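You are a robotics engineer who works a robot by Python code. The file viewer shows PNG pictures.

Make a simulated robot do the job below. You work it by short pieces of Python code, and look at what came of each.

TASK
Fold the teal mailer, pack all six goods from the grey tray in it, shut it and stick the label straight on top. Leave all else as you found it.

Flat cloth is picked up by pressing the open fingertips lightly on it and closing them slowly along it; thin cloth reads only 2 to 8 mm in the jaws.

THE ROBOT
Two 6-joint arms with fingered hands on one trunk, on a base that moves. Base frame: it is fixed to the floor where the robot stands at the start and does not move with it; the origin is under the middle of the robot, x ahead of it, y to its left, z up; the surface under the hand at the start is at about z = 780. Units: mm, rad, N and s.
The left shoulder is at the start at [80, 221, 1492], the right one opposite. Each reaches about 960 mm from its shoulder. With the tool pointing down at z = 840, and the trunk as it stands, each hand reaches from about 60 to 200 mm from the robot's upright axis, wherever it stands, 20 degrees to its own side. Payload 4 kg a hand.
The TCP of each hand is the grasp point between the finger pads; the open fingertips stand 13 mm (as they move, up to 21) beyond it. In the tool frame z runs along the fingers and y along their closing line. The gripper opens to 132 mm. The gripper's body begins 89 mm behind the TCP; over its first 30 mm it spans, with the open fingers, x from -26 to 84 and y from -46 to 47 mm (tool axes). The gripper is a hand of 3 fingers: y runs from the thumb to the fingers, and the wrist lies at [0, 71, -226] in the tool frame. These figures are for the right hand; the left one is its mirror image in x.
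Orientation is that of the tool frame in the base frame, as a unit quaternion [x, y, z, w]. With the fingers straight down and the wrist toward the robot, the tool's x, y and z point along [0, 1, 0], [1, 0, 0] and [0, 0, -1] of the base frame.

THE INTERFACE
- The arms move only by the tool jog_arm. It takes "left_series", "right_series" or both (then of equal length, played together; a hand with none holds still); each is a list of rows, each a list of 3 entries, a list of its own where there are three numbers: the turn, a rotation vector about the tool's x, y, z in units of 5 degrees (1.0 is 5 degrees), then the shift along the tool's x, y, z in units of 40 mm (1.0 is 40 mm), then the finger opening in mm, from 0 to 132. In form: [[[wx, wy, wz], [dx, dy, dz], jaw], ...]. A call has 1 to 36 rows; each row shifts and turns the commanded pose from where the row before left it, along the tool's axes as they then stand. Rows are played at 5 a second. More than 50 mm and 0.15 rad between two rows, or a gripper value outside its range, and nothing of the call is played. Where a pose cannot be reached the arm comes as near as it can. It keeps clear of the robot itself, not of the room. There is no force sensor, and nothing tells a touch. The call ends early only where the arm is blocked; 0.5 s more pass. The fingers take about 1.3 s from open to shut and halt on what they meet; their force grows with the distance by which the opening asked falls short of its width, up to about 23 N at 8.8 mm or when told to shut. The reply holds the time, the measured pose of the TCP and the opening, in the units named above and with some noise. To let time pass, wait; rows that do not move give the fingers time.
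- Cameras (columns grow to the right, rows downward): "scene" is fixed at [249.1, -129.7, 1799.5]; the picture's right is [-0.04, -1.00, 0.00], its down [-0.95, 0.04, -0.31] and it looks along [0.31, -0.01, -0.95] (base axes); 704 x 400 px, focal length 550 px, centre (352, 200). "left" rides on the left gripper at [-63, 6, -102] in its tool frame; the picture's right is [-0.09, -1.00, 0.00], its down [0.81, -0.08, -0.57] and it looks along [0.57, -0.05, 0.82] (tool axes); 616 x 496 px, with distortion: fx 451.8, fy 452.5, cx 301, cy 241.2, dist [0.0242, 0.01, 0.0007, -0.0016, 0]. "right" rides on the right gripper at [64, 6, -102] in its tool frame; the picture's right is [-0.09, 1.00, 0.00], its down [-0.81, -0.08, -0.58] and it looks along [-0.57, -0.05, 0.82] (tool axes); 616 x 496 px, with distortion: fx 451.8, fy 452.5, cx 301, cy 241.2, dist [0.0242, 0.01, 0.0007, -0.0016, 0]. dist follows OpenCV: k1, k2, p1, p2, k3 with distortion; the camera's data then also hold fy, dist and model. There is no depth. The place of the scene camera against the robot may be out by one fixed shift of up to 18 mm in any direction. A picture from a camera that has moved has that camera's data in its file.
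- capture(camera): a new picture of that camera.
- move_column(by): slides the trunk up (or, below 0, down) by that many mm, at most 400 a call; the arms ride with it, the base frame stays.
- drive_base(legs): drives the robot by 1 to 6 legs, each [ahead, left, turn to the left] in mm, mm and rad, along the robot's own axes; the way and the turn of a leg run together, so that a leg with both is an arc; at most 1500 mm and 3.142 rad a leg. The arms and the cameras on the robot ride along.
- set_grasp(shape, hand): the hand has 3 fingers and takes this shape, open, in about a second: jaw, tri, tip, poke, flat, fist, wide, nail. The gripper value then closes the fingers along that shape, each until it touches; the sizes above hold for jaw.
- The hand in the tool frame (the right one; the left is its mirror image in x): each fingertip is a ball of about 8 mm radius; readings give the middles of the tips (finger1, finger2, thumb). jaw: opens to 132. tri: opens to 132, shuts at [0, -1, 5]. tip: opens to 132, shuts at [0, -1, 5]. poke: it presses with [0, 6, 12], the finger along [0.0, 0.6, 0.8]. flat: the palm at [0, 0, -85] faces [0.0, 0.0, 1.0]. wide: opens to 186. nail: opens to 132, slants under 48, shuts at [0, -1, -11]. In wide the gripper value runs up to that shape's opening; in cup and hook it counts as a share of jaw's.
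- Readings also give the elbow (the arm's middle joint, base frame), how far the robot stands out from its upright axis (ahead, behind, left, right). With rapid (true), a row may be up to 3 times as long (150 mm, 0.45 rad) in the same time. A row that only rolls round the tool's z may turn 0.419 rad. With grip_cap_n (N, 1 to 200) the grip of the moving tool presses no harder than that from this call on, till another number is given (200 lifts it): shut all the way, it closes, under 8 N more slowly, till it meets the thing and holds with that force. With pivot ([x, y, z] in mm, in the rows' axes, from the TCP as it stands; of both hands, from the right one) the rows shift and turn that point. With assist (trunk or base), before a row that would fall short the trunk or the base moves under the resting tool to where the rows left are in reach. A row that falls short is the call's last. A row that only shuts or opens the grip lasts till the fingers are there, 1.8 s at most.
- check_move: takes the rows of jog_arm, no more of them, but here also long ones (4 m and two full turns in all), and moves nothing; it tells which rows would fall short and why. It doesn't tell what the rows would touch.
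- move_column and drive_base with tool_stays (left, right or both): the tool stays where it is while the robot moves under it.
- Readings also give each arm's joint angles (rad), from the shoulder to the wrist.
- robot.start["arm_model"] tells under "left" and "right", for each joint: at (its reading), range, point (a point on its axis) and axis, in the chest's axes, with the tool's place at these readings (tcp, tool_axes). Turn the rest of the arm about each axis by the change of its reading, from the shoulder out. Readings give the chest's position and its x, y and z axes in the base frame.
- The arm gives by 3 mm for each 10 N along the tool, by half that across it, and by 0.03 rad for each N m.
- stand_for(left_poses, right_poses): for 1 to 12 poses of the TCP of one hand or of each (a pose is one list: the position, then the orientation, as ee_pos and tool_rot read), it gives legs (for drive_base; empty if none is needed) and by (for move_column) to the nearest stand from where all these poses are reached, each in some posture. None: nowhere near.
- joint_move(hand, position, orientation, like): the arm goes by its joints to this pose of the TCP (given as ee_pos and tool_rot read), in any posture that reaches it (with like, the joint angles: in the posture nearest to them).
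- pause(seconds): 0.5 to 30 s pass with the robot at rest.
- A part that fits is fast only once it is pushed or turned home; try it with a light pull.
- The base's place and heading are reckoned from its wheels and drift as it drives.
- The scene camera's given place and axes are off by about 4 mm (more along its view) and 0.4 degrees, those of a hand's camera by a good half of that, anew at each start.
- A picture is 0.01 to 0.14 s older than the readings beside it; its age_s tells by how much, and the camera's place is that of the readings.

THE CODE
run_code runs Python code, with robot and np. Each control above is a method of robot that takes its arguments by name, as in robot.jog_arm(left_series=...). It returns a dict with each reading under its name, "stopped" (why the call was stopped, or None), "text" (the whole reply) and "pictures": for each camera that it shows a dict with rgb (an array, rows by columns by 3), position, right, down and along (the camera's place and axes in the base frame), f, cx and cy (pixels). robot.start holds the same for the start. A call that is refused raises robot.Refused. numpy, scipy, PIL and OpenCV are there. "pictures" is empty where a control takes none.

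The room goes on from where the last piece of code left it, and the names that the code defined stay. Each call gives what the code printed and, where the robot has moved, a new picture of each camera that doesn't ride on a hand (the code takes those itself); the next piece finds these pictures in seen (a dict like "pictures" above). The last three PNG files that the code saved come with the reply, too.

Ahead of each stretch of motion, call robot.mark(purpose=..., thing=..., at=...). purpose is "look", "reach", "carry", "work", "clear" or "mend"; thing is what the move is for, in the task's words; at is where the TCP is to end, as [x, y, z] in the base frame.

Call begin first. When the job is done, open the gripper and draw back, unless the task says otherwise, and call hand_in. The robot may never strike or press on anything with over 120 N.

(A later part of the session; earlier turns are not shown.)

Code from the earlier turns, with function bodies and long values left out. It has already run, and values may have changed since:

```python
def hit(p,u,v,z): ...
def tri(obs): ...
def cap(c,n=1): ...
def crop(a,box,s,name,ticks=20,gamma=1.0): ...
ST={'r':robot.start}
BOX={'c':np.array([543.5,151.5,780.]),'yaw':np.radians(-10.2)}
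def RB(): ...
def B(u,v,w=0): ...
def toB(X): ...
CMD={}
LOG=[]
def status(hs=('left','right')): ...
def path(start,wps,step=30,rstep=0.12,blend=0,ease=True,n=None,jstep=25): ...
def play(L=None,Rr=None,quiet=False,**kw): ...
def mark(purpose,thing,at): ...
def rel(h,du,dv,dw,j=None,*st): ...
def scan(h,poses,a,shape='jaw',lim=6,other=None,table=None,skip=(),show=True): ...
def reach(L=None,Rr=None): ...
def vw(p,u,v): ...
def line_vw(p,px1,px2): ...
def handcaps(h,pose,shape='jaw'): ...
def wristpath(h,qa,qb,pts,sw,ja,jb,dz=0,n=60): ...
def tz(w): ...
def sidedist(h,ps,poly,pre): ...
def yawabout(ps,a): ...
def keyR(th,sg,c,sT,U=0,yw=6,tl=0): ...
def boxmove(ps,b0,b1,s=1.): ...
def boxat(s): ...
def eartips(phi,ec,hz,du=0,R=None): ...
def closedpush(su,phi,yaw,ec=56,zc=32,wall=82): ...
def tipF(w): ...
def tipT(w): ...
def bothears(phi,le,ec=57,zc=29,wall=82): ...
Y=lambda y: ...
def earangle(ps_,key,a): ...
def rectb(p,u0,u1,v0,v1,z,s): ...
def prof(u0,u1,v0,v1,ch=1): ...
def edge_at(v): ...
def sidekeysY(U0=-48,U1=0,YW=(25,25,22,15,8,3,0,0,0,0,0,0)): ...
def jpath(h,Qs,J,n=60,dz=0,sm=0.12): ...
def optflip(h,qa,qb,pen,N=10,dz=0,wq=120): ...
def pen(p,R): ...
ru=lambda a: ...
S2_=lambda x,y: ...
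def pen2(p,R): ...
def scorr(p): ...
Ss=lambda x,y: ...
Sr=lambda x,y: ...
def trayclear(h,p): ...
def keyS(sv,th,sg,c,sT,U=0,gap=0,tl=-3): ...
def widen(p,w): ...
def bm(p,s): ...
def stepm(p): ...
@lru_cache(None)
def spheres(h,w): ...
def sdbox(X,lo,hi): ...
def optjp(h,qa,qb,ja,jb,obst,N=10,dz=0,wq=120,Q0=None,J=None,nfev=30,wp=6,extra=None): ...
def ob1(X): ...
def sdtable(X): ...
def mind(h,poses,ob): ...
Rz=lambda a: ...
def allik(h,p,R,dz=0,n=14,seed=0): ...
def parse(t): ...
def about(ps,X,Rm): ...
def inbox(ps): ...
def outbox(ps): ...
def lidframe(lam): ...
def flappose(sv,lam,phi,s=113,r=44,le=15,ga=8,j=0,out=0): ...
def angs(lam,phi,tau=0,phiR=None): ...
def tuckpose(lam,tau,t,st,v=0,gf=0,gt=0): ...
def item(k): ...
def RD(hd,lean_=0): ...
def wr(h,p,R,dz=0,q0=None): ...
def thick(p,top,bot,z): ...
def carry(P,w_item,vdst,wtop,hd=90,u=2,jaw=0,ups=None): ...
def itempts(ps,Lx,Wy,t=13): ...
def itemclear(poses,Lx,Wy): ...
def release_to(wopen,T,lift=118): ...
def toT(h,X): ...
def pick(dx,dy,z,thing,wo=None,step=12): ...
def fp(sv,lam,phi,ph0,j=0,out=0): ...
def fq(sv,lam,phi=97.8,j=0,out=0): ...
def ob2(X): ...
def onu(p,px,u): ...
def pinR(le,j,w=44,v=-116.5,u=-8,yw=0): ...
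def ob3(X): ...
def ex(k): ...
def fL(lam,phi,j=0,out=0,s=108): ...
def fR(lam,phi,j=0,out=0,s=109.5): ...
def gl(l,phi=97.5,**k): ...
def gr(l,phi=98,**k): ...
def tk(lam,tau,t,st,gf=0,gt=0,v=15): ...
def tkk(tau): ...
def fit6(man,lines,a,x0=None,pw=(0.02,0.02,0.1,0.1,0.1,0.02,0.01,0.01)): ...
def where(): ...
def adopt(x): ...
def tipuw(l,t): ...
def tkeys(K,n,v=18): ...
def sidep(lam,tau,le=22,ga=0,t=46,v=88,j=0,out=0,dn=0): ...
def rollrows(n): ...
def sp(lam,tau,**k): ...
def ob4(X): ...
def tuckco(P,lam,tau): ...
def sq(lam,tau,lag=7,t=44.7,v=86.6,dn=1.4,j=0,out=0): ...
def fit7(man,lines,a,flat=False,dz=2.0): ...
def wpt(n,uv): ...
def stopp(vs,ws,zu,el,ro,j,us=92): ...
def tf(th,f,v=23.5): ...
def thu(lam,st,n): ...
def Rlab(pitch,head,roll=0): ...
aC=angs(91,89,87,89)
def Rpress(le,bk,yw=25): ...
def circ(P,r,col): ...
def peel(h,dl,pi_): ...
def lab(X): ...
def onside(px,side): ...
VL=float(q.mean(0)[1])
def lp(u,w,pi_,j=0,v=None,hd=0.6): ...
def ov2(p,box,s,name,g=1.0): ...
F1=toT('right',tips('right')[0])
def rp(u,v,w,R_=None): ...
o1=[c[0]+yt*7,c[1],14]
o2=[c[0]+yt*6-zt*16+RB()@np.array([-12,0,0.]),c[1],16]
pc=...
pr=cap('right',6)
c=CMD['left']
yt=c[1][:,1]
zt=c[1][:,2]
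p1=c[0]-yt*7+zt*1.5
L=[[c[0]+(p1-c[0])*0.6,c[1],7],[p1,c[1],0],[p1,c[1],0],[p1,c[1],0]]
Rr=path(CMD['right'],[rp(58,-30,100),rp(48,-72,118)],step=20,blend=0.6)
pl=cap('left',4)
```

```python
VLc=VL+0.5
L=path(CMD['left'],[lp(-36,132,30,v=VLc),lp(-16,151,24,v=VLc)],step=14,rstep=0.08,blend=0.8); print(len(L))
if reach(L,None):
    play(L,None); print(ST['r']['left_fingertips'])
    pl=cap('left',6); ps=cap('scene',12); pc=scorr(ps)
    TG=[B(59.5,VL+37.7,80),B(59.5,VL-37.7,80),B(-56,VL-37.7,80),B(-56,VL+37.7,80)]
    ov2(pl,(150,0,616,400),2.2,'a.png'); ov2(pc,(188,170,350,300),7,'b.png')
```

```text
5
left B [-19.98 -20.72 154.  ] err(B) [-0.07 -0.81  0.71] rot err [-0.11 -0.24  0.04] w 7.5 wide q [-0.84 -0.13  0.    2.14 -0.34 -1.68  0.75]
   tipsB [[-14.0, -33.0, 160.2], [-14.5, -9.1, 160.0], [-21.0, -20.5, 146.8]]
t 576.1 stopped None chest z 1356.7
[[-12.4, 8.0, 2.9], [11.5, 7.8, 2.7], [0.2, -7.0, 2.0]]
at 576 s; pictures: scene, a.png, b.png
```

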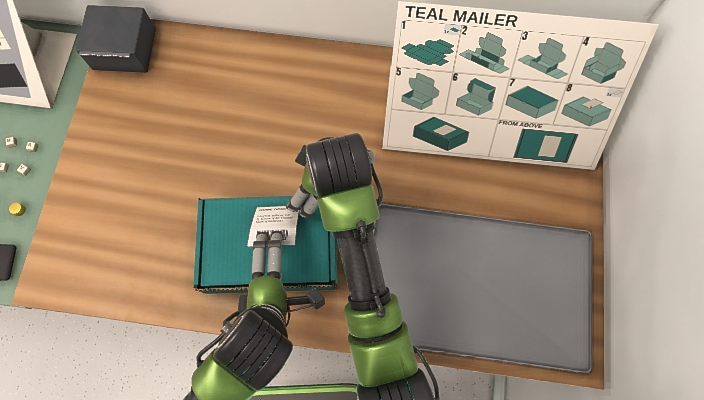

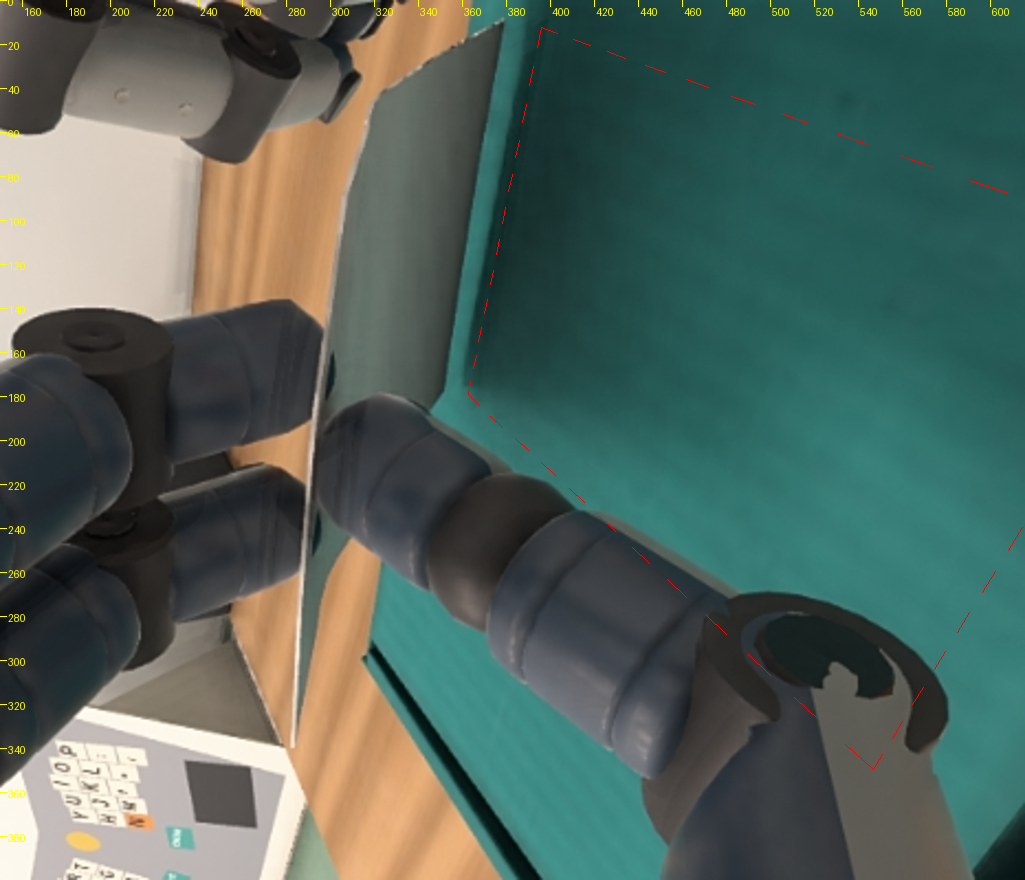

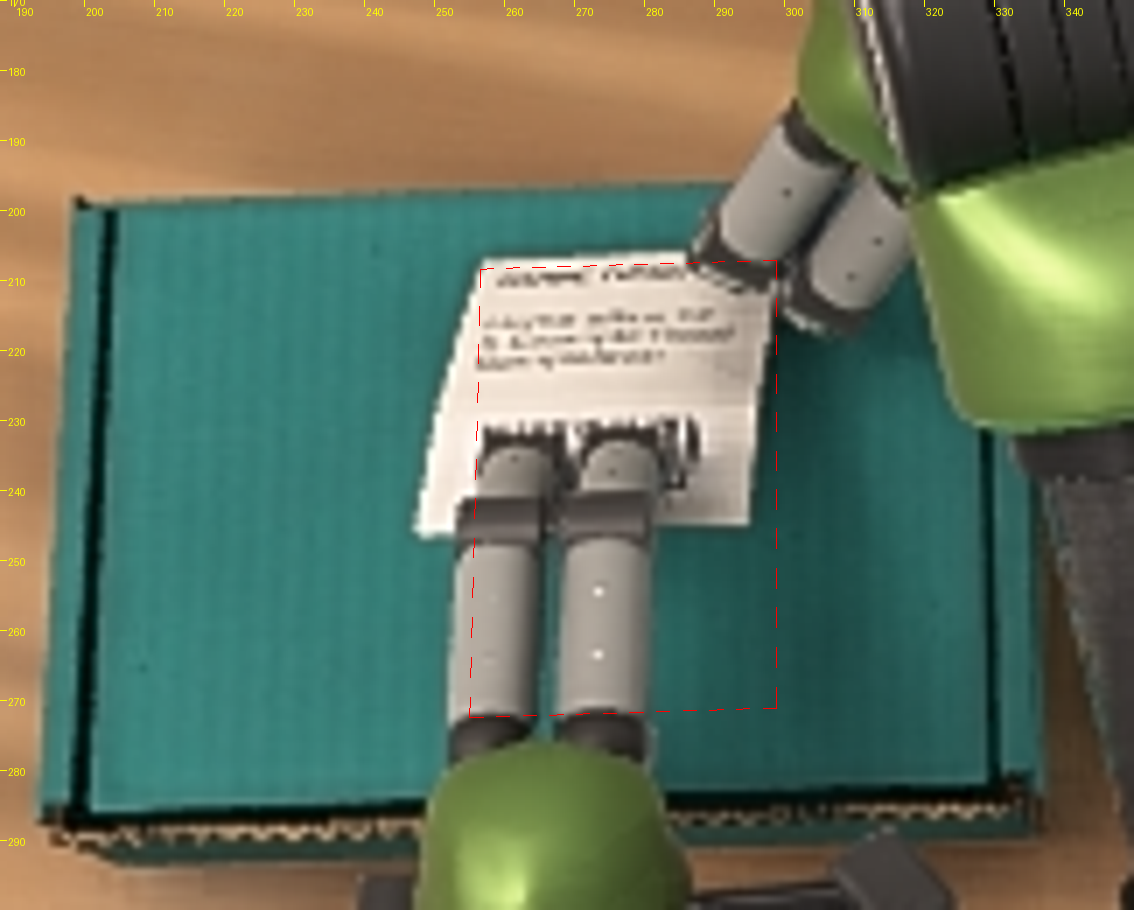

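```python
Wd=[lp(-16.5,144,24,v=VLc),lp(-25,130.5,26,v=VLc),lp(-30,120.5,29,v=VLc),lp(-33.5,110.5,33,v=VLc),lp(-36,102,36,v=VLc)]
L=path(CMD['left'],Wd,step=8,rstep=0.06,blend=0.4)
Rr=path(CMD['right'],[rp(44,-40,108),rp(42,-20,96),rp(42,-20,85)+[5]],step=18,blend=0.5)
Rr=[CMD['right']]*(len(L)+2-len(Rr))+Rr; print(len(L),len(Rr))
scan('right',Rr[:-2],aC,lim=10,other=('left',L))
if reach(L,Rr):
    mark('carry','label',Wd[-1][0]); play(L,Rr)
    c=CMD['left']; yt=c[1][:,1]
    o1=[c[0]+yt*8,c[1],20]
    mark('clear','label',o1[0]); play([[c[0],c[1],10],[c[0]+yt*3,c[1],20],[c[0]+yt*6,c[1],20],o1],None,grip_cap_n=200); print(ST['r']['left_fingertips'])
    pl=cap('left',6); ps=cap('scene',12); pr=cap('right',4); pc=scorr(ps)
    ov2(pl,(100,0,616,400),2.0,'a.png'); ov2(pc,(188,170,350,300),7,'b.png'); ov2(pr,(0,0,616,496),1.5,'c.png')
```

```text
8 10
right near: [(2.2, 7, 'thd', 'lid'), (4.4, 7, 'f1d', 'lid')]
left B [-38.17 -21.02 106.1 ] err(B) [ 1.17 -1.11  1.05] rot err [ 0.04 -0.18 -0.06] w 7.2 wide q [-0.8  -0.11  0.    2.07 -0.18 -1.78  0.74]
   tipsB [[-31.0, -33.4, 110.9], [-31.5, -9.5, 110.9], [-40.2, -21.2, 99.3]]
right B [ 49.13 -11.28  96.9 ] err(B) [-0.49  0.86  6.49] rot err [ 0.2  -0.04 -0.02] w 0.1 jaw q [-0.33  0.24  0.    1.73 -0.04 -1.49 -2.32]
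   tipsB [[40.1, -20.1, 91.6], [49.4, 1.1, 98.2], [50.6, -10.9, 94.3]]
t 578.4 stopped None chest z 1357.8
left B [-33.69 -19.07 111.8 ] err(B) [0.95 0.79 0.28] rot err [ 0.04 -0.18 -0.06] w 22.8 wide q [-0.79 -0.1   0.    2.08 -0.18 -1.8   0.73]
   tipsB [[-19.6, -31.5, 122.7], [-19.9, -6.6, 123.0], [-43.4, -19.0, 89.0]]
t 579.9 stopped None chest z 1357.7
[[-12.6, 17.0, 5.0], [12.3, 17.2, 4.7], [0.1, -24.2, 5.5]]
at 580 s; pictures: scene, a.png, b.png, c.png
```

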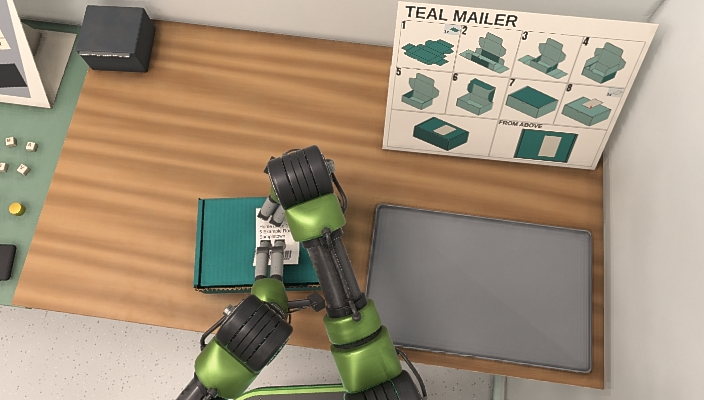

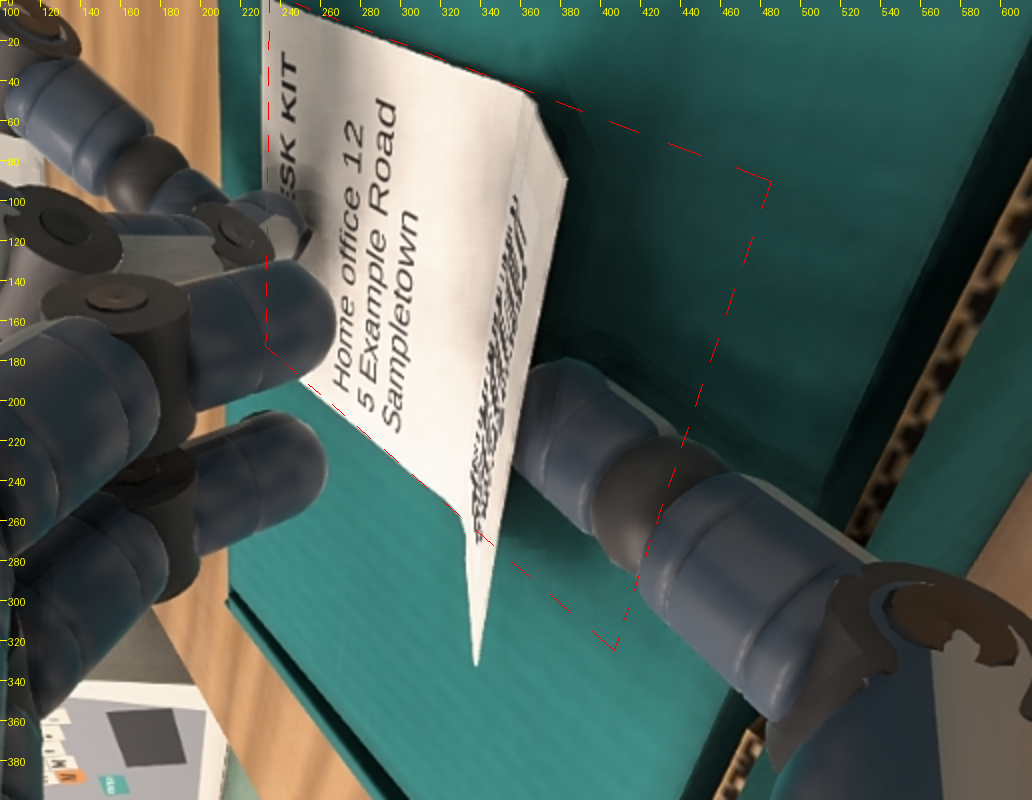

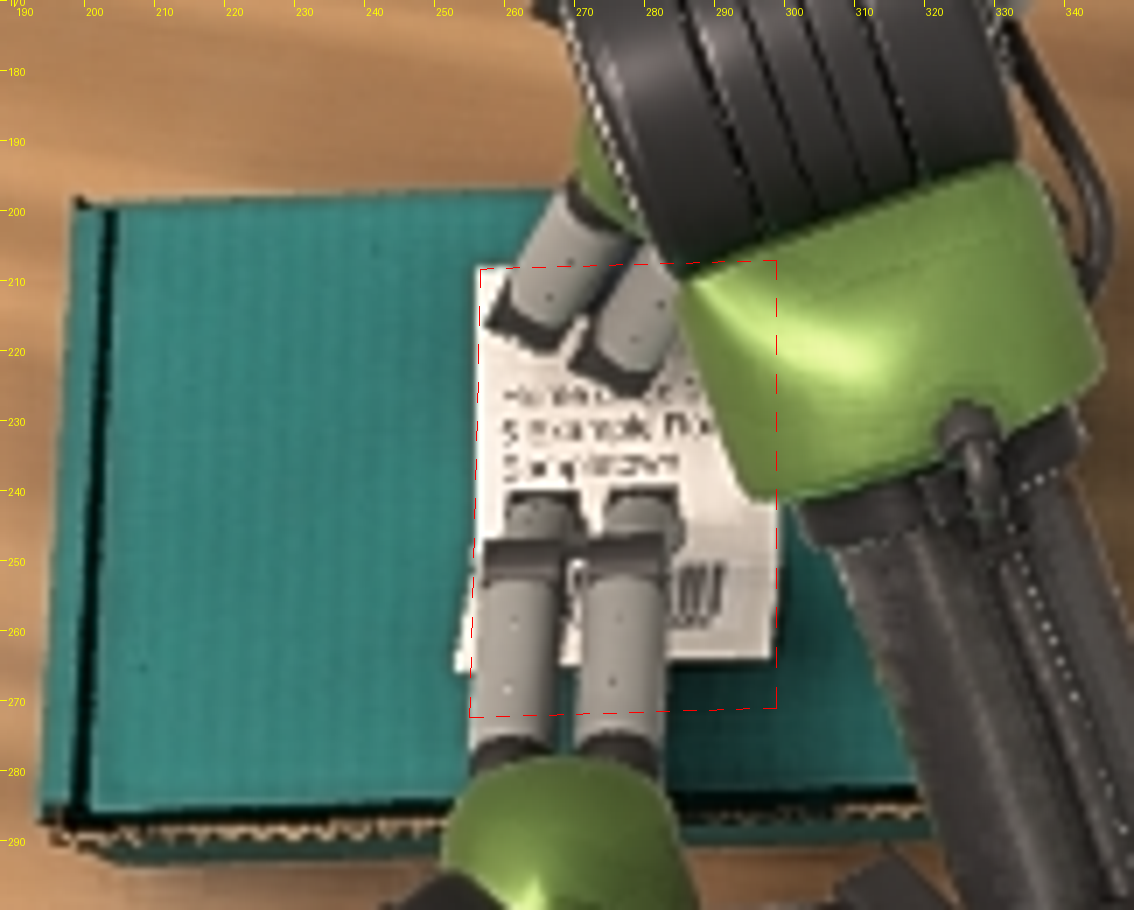

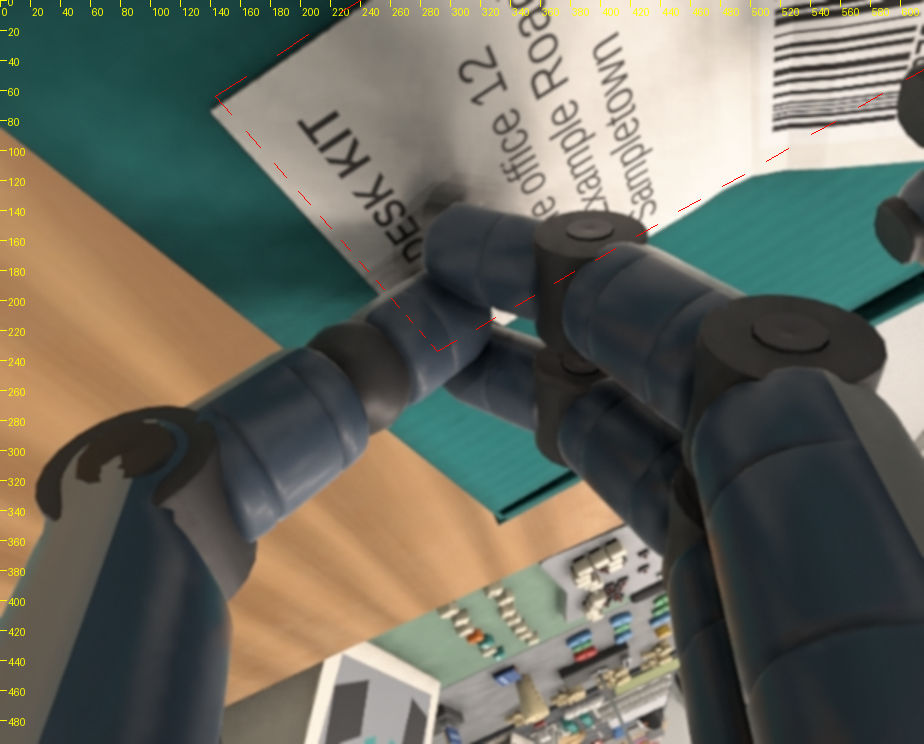

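```python
c=CMD['left']; o2=[c[0]+RB()@np.array([-12,0,5.]),c[1],20]
L=path(c,[o2],n=4)
mark('clear','label',c[0]+RB()@np.array([-50,30,45.])); play(L,None); print(ST['r']['left_fingertips'])
pl=cap('left',6); ps=cap('scene',12); pc=scorr(ps)
ov2(pl,(100,0,616,400),2.0,'a.png'); ov2(pc,(188,170,350,300),7,'b.png')
```

```text
left B [-45.67 -21.2  116.  ] err(B) [ 0.97 -1.34 -0.52] rot err [ 0.04 -0.18 -0.06] w 19.0 wide q [-0.82 -0.12  0.    2.11 -0.19 -1.82  0.76]
   tipsB [[-30.7, -32.3, 127.4], [-31.9, -8.8, 127.2], [-53.9, -21.1, 98.6]]
t 581.3 stopped None chest z 1357.7
[[-11.2, 18.0, 5.4], [12.3, 17.2, 4.7], [0.2, -18.9, 3.5]]
at 581 s; pictures: scene, a.png, b.png
```

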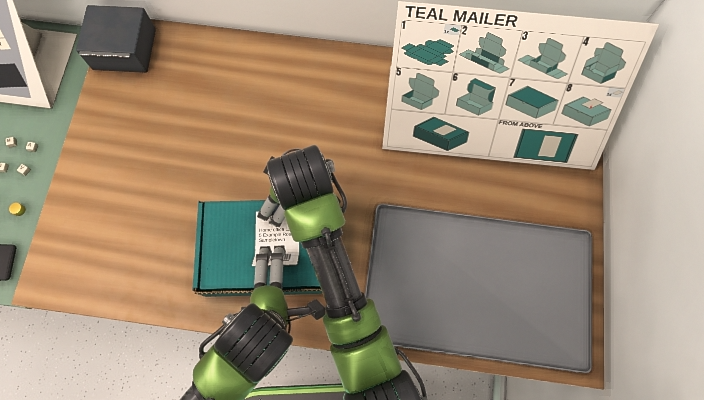

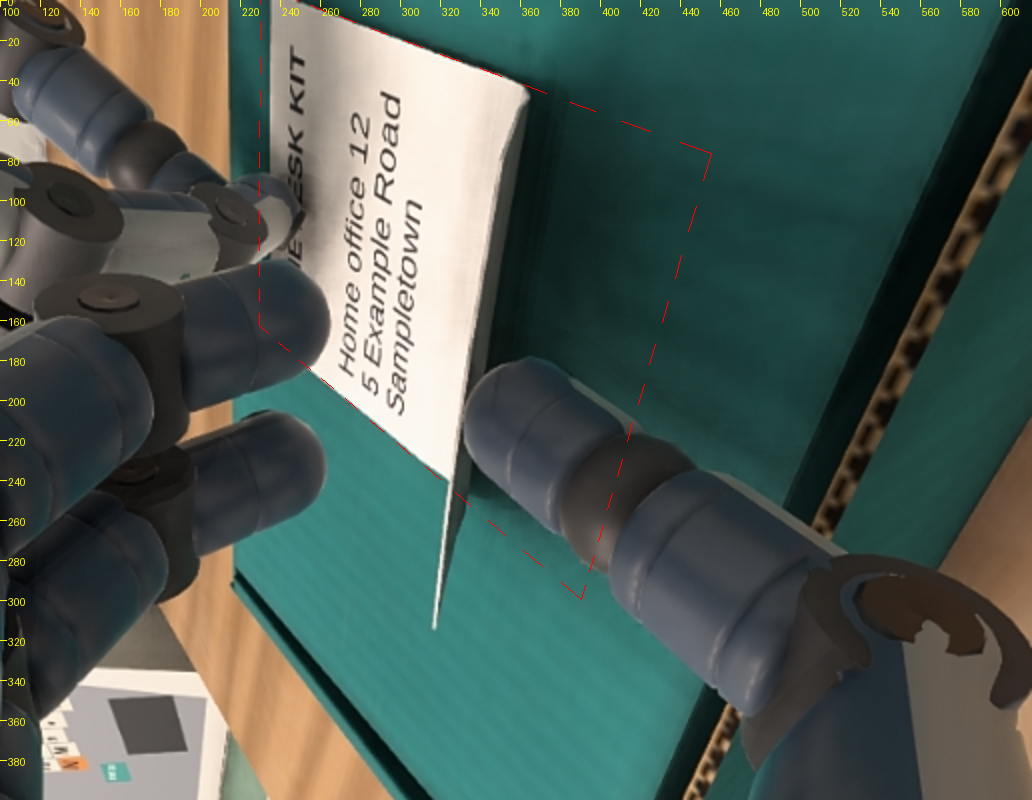

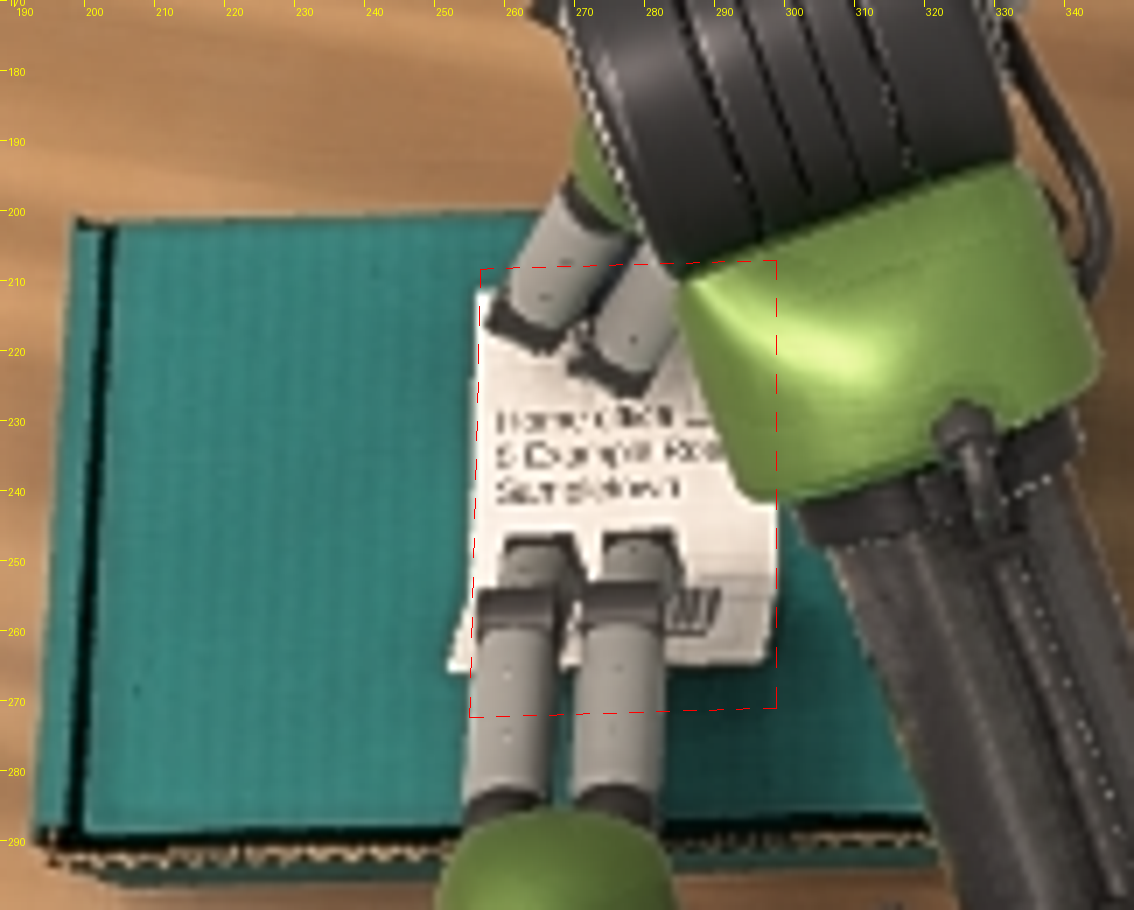

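```python
import inspect
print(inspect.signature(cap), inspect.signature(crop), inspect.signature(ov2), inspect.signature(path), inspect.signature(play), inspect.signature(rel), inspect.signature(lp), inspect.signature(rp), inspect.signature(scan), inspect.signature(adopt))
print(BOX)
ps=cap('scene','s.png') if False else None
ps=robot.capture(camera='scene')['pictures']['scene']
pl=robot.capture(camera='left')['pictures']['left']
pr=robot.capture(camera='right')['pictures']['right']
from PIL import Image
Image.fromarray(ps['rgb']).resize((1408,800),Image.LANCZOS).save('s.png')
Image.fromarray(pl['rgb']).resize((1232,992),Image.LANCZOS).save('l.png')
Image.fromarray(pr['rgb']).resize((1232,992),Image.LANCZOS).save('r.png')
```

```text
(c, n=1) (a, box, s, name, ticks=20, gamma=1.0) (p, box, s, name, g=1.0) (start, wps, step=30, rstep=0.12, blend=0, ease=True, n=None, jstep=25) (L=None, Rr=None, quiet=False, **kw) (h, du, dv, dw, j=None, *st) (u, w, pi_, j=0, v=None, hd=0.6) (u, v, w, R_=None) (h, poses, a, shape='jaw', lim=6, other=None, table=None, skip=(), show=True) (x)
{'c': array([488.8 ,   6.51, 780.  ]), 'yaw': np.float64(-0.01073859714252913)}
at 581 s; pictures: s.png, l.png, r.png
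```

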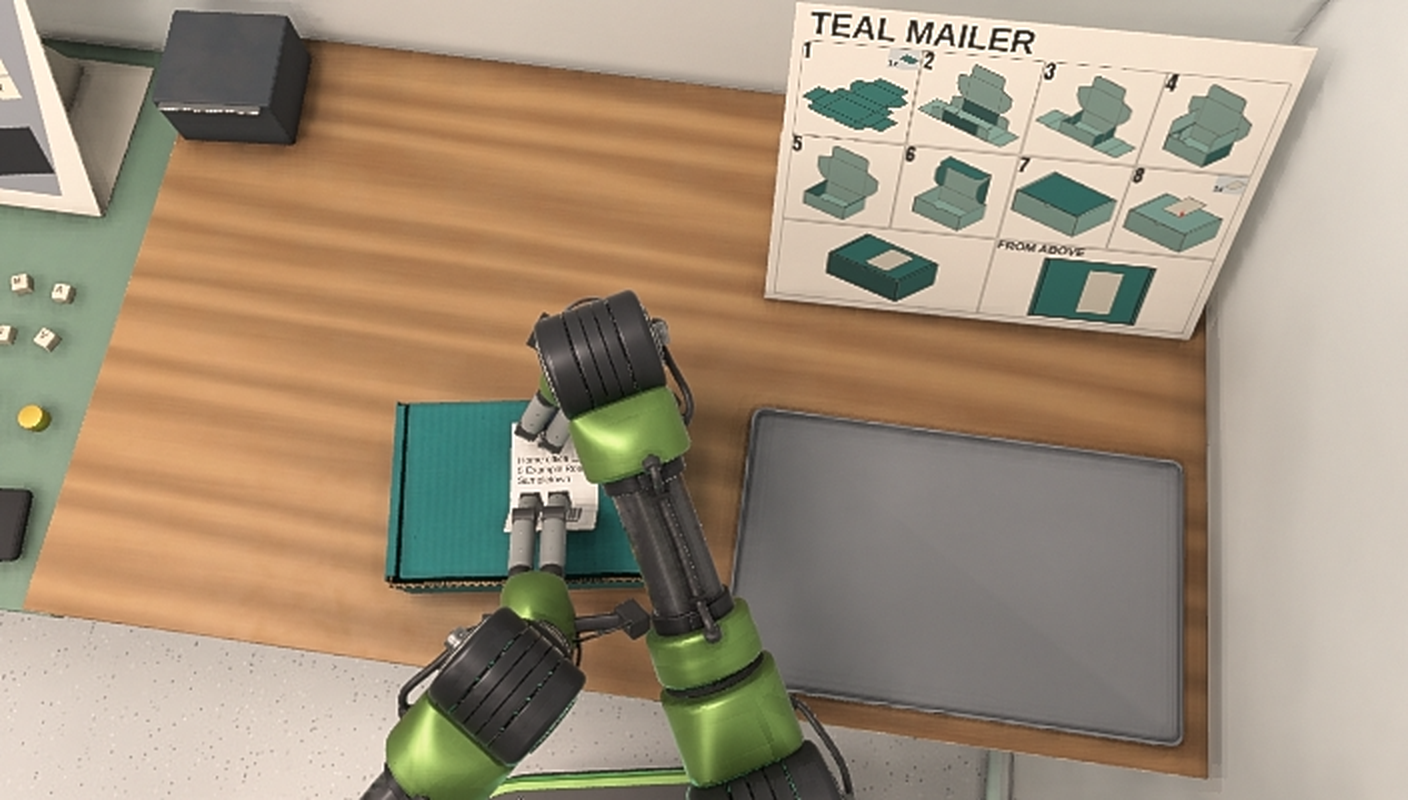

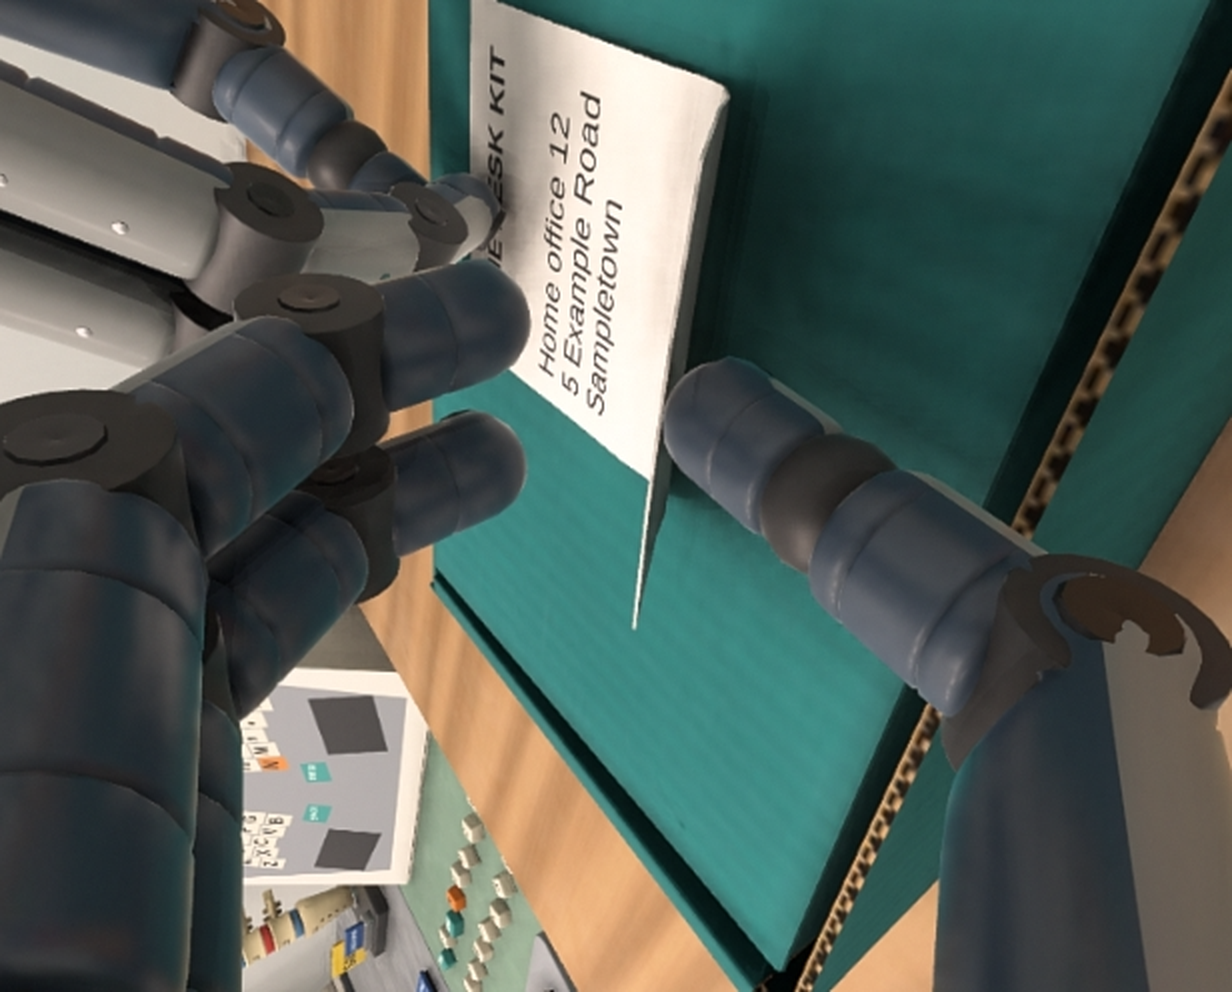

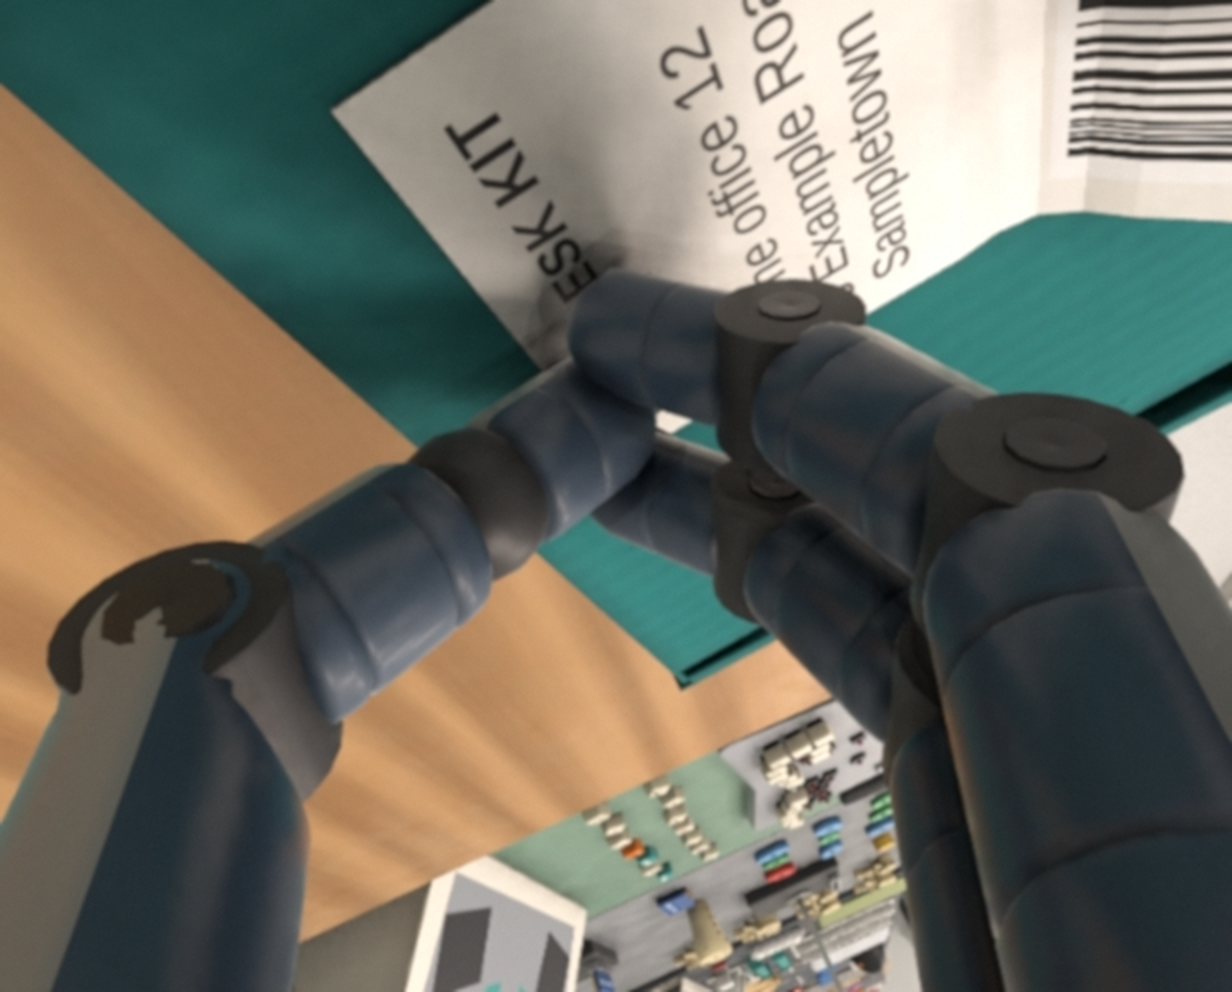

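```python
print(ST['r'].keys())
print(ST['r']['text'][:2500])
crop(pl,(280,20,480,330),4,'l.png')
crop(ps,(180,180,330,310),8,'s.png')
```

```text
dict_keys(['stopped', 'text', 't', 'left_ee_pos', 'left_tool_rot', 'left_width', 'left_shape', 'left_fingertips', 'left_joint angles', 'left_elbow', 'right_ee_pos', 'right_tool_rot', 'right_width', 'right_shape', 'right_fingertips', 'right_joint angles', 'right_elbow', "left joints allow a turn about the tool's z of", 'trunk travel left (down, up)', 'robot x, y, heading', 'stands out', 'chest position', 'chest axes', 'pictures'])
t: 581.3
left_ee_pos: [442.9, -14.2, 896.0]
left_tool_rot: [0.63, 0.629, 0.322, 0.322]
left_width: 19.0
left_shape: wide
left_fingertips: [[-11.2, 18.0, 5.4], [12.3, 17.2, 4.7], [0.2, -18.9, 3.5]]
left_joint angles: [-0.819, -0.119, 0.0, 2.112, -0.187, -1.817, 0.756]
left_elbow: [74.2, 227.0, 981.2]
right_ee_pos: [538.0, -4.9, 878.2]
right_tool_rot: [-0.542, 0.809, 0.224, 0.045]
right_width: 0.1
right_shape: jaw
right_fingertips: [[11.9, 4.7, 3.9], [-12.2, 4.1, 5.1], [-0.1, -2.0, 2.2]]
right_joint angles: [-0.325, 0.243, 0.0, 1.73, -0.033, -1.496, -2.32]
right_elbow: [200.9, -180.3, 1004.5]
left joints allow a turn about the tool's z of: [0.524, -1.92]
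trunk travel left (down, up): [-609.0, 231.0]
robot x, y, heading: [1.9, -1.8, -0.002]
stands out: [610.0, 290.0, 322.0, 312.0]
chest position: [1.1, -1.3, 1357.7]
chest axes: [[1.0, 0.0, -0.0007], [0.0, 1.0, 0.0001], [0.0007, -0.0001, 1.0]]
at 581 s; pictures: l.png, s.png
```

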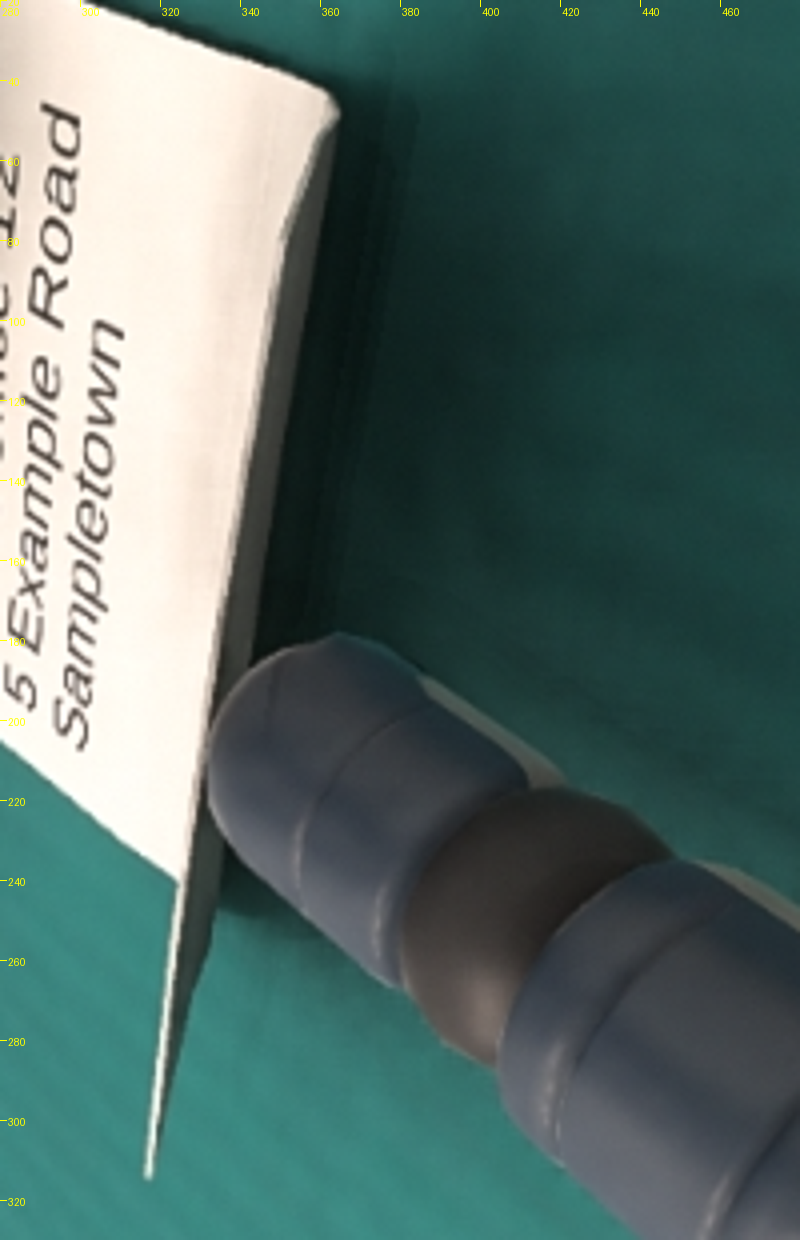

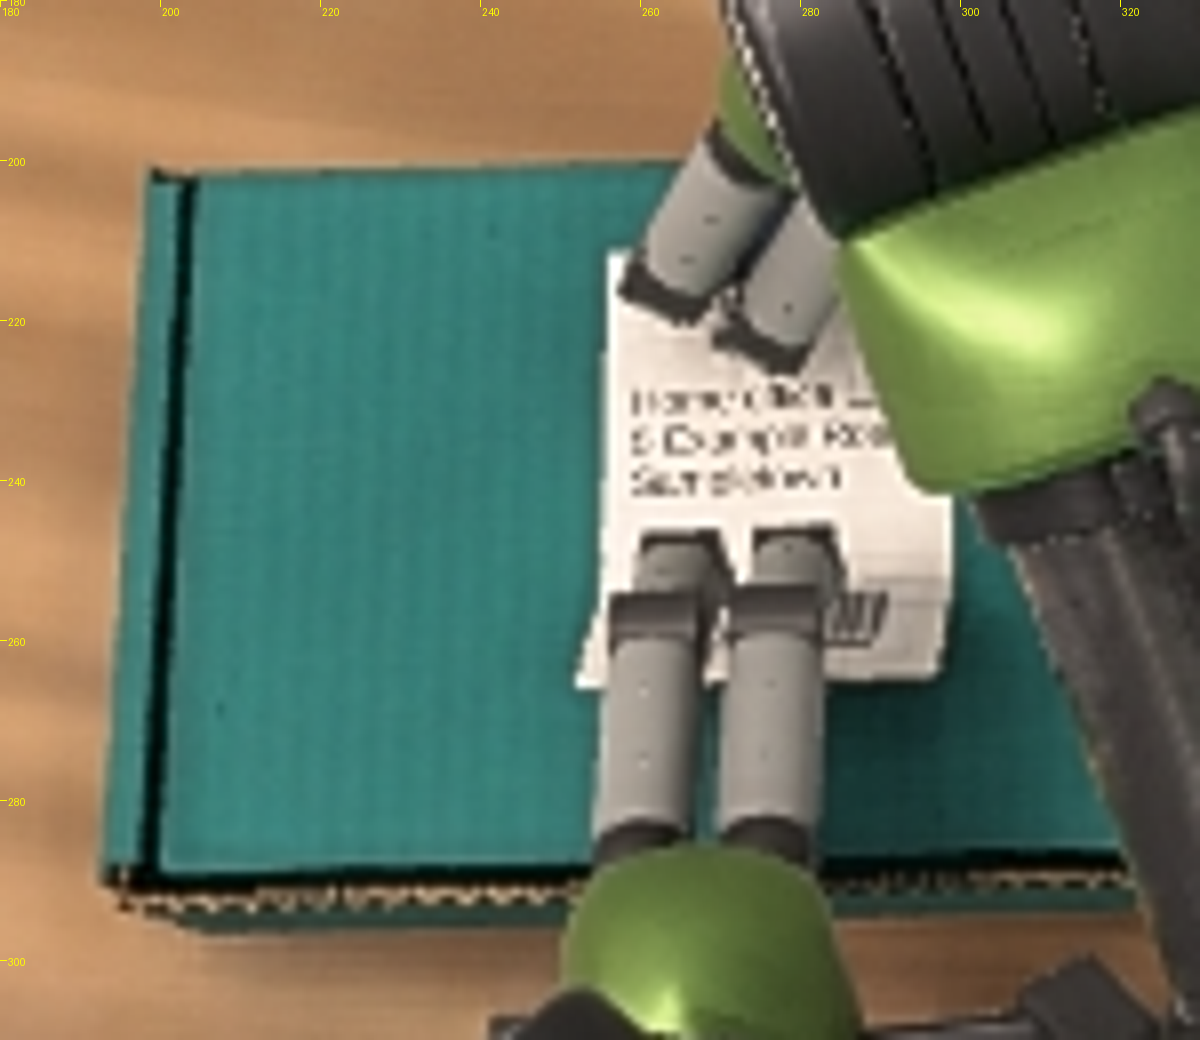

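```python
sc=scorr(ps)
print(tri([(pl,351,78),(sc,297.7,264.5)]) if False else '')
try:
    a=tri([(pl,351,78),(sc,297.7,264.5)]); b=tri([(pl,317,314),(sc,252,266)]); print(a,b)
except Exception as e: print(e)
print(toB(hit(sc,198.8,201.3,861)), toB(hit(sc,192.6,290,861)))
status()
```

```text
(array([437.74, -51.76, 890.02]), [array([0. , 0.2]), array([0., 0.])]) (array([439.8 ,  24.82, 886.54]), [array([1.3, 2.4]), array([ 0.3, -0.4])])
[ 75.73 121.18  81.  ] [-83.08 122.89  81.  ]
left B [-45.67 -21.2  116.  ] err(B) [ 0.97 -1.34 -0.52] rot err [ 0.04 -0.18 -0.06] w 19.0 wide q [-0.82 -0.12  0.    2.11 -0.19 -1.82  0.76]
   tipsB [[-30.7, -32.3, 127.4], [-31.9, -8.8, 127.2], [-53.9, -21.1, 98.6]]
right B [ 49.32 -10.88  98.2 ] err(B) [-0.29  1.26  7.79] rot err [ 0.18 -0.01 -0.17] w 0.1 jaw q [-0.33  0.24  0.    1.73 -0.03 -1.5  -2.32]
   tipsB [[39.7, -18.1, 92.4], [49.6, 3.0, 98.8], [50.8, -10.5, 95.6]]
t 581.3 stopped None chest z 1357.7
at 581 s; pictures: none, as the robot has not moved
```

```python
adopt([-5.7,0,0,0,0,0])
w1=rel('left',-24,0,1,None,7)
L=path(CMD['left'],[w1])
print(len(L)); print(reach(L,None))
mark('clear','label',w1[0])
play(L)
ps=cap('scene'); pl=cap('left'); pr=cap('right')
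crop(pl,(0,0,616,496),2,'l.png')
crop(ps,(180,180,360,320),7,'s.png')
```

```text
BOX [483.1   6.6 780. ] -0.6
5
True
left B [-64.   -18.56 118.  ] err(B) [0.94 1.3  0.48] rot err [-0.03 -0.18  0.09] w 19.0 wide q [-0.87 -0.16  0.    2.15 -0.2  -1.83  0.8 ]
   tipsB [[-49.0, -29.6, 129.4], [-50.3, -6.1, 129.2], [-72.2, -18.5, 100.6]]
t 582.7 stopped None chest z 1357.7
at 583 s; pictures: scene, l.png, s.png
```

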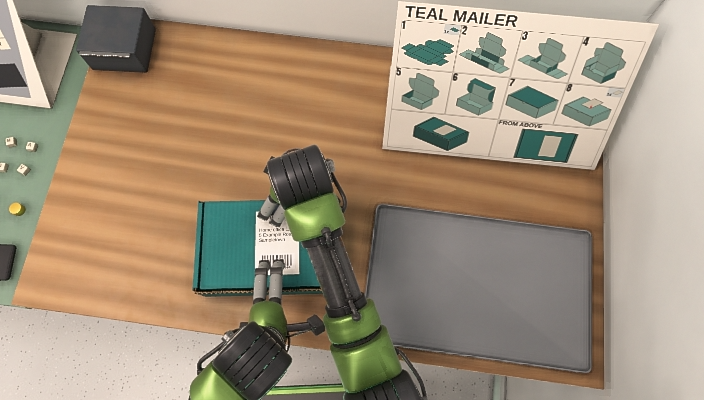

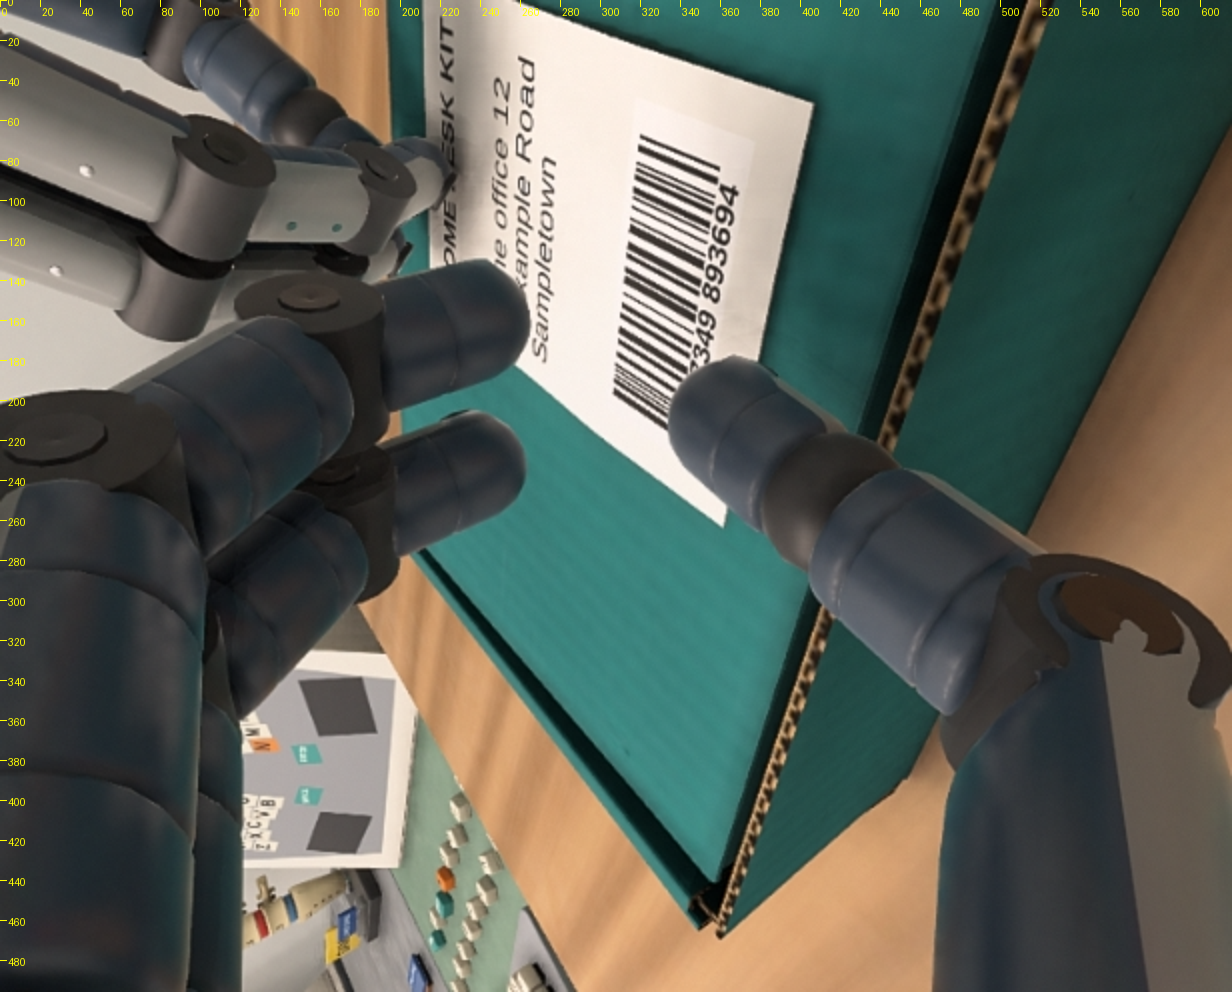

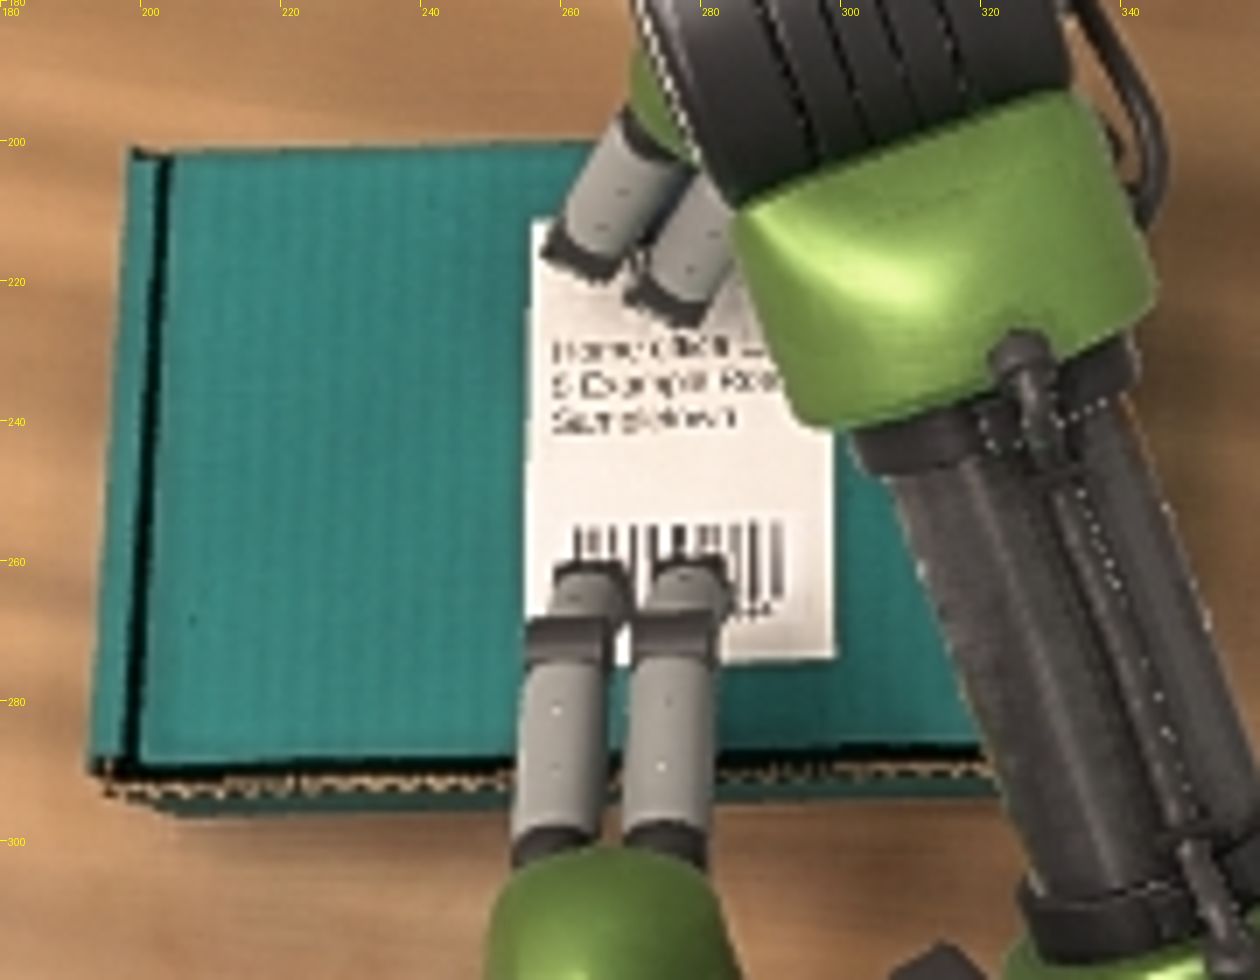

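```python
sc=scorr(ps)
for nm,o in (('nearR',[(pl,406.5,51.5),(sc,299.2,273.7)]),('nearL',[(pl,362,263),(sc,254.6,275)])):
    X,e=tri(o); print(nm,toB(X),e)
print('farL',toB(hit(sc,255.7,211.3,860)),'boxBL',toB(hit(sc,198.8,201.3,861)))
am=robot.start['arm_model']
for h in ('left','right'):
    print(h,[j['range'] for j in am[h]['joints']] if 'joints' in am[h] else am[h].keys())
print(CMD['right'], toB(CMD['right'][0]), F1)
```

```text
nearR [-54.71 -57.91  79.04] [array([ 0.1, -2.2]), array([-0.3,  0.1])]
nearL [-54.15  18.69  76.98] [array([-0.1, -0.2]), array([-0. ,  0.1])]
farL [59.87 18.94 80.  ] boxBL [ 81.43 121.18  81.  ]
left dict_keys(['at', 'range', 'point', 'axis', 'slides', 'tcp', 'tool_axes'])
right dict_keys(['at', 'range', 'point', 'axis', 'slides', 'tcp', 'tool_axes'])
[array([538.28,  -6.16, 870.41]), array([[-0.41, -0.9 , -0.17],
       [-0.86,  0.31,  0.41],
       [-0.31,  0.31, -0.9 ]]), 0.0] [ 55.31 -12.14  90.41] [11.5  2.8  3. ]
at 583 s; pictures: none, as the robot has not moved
```

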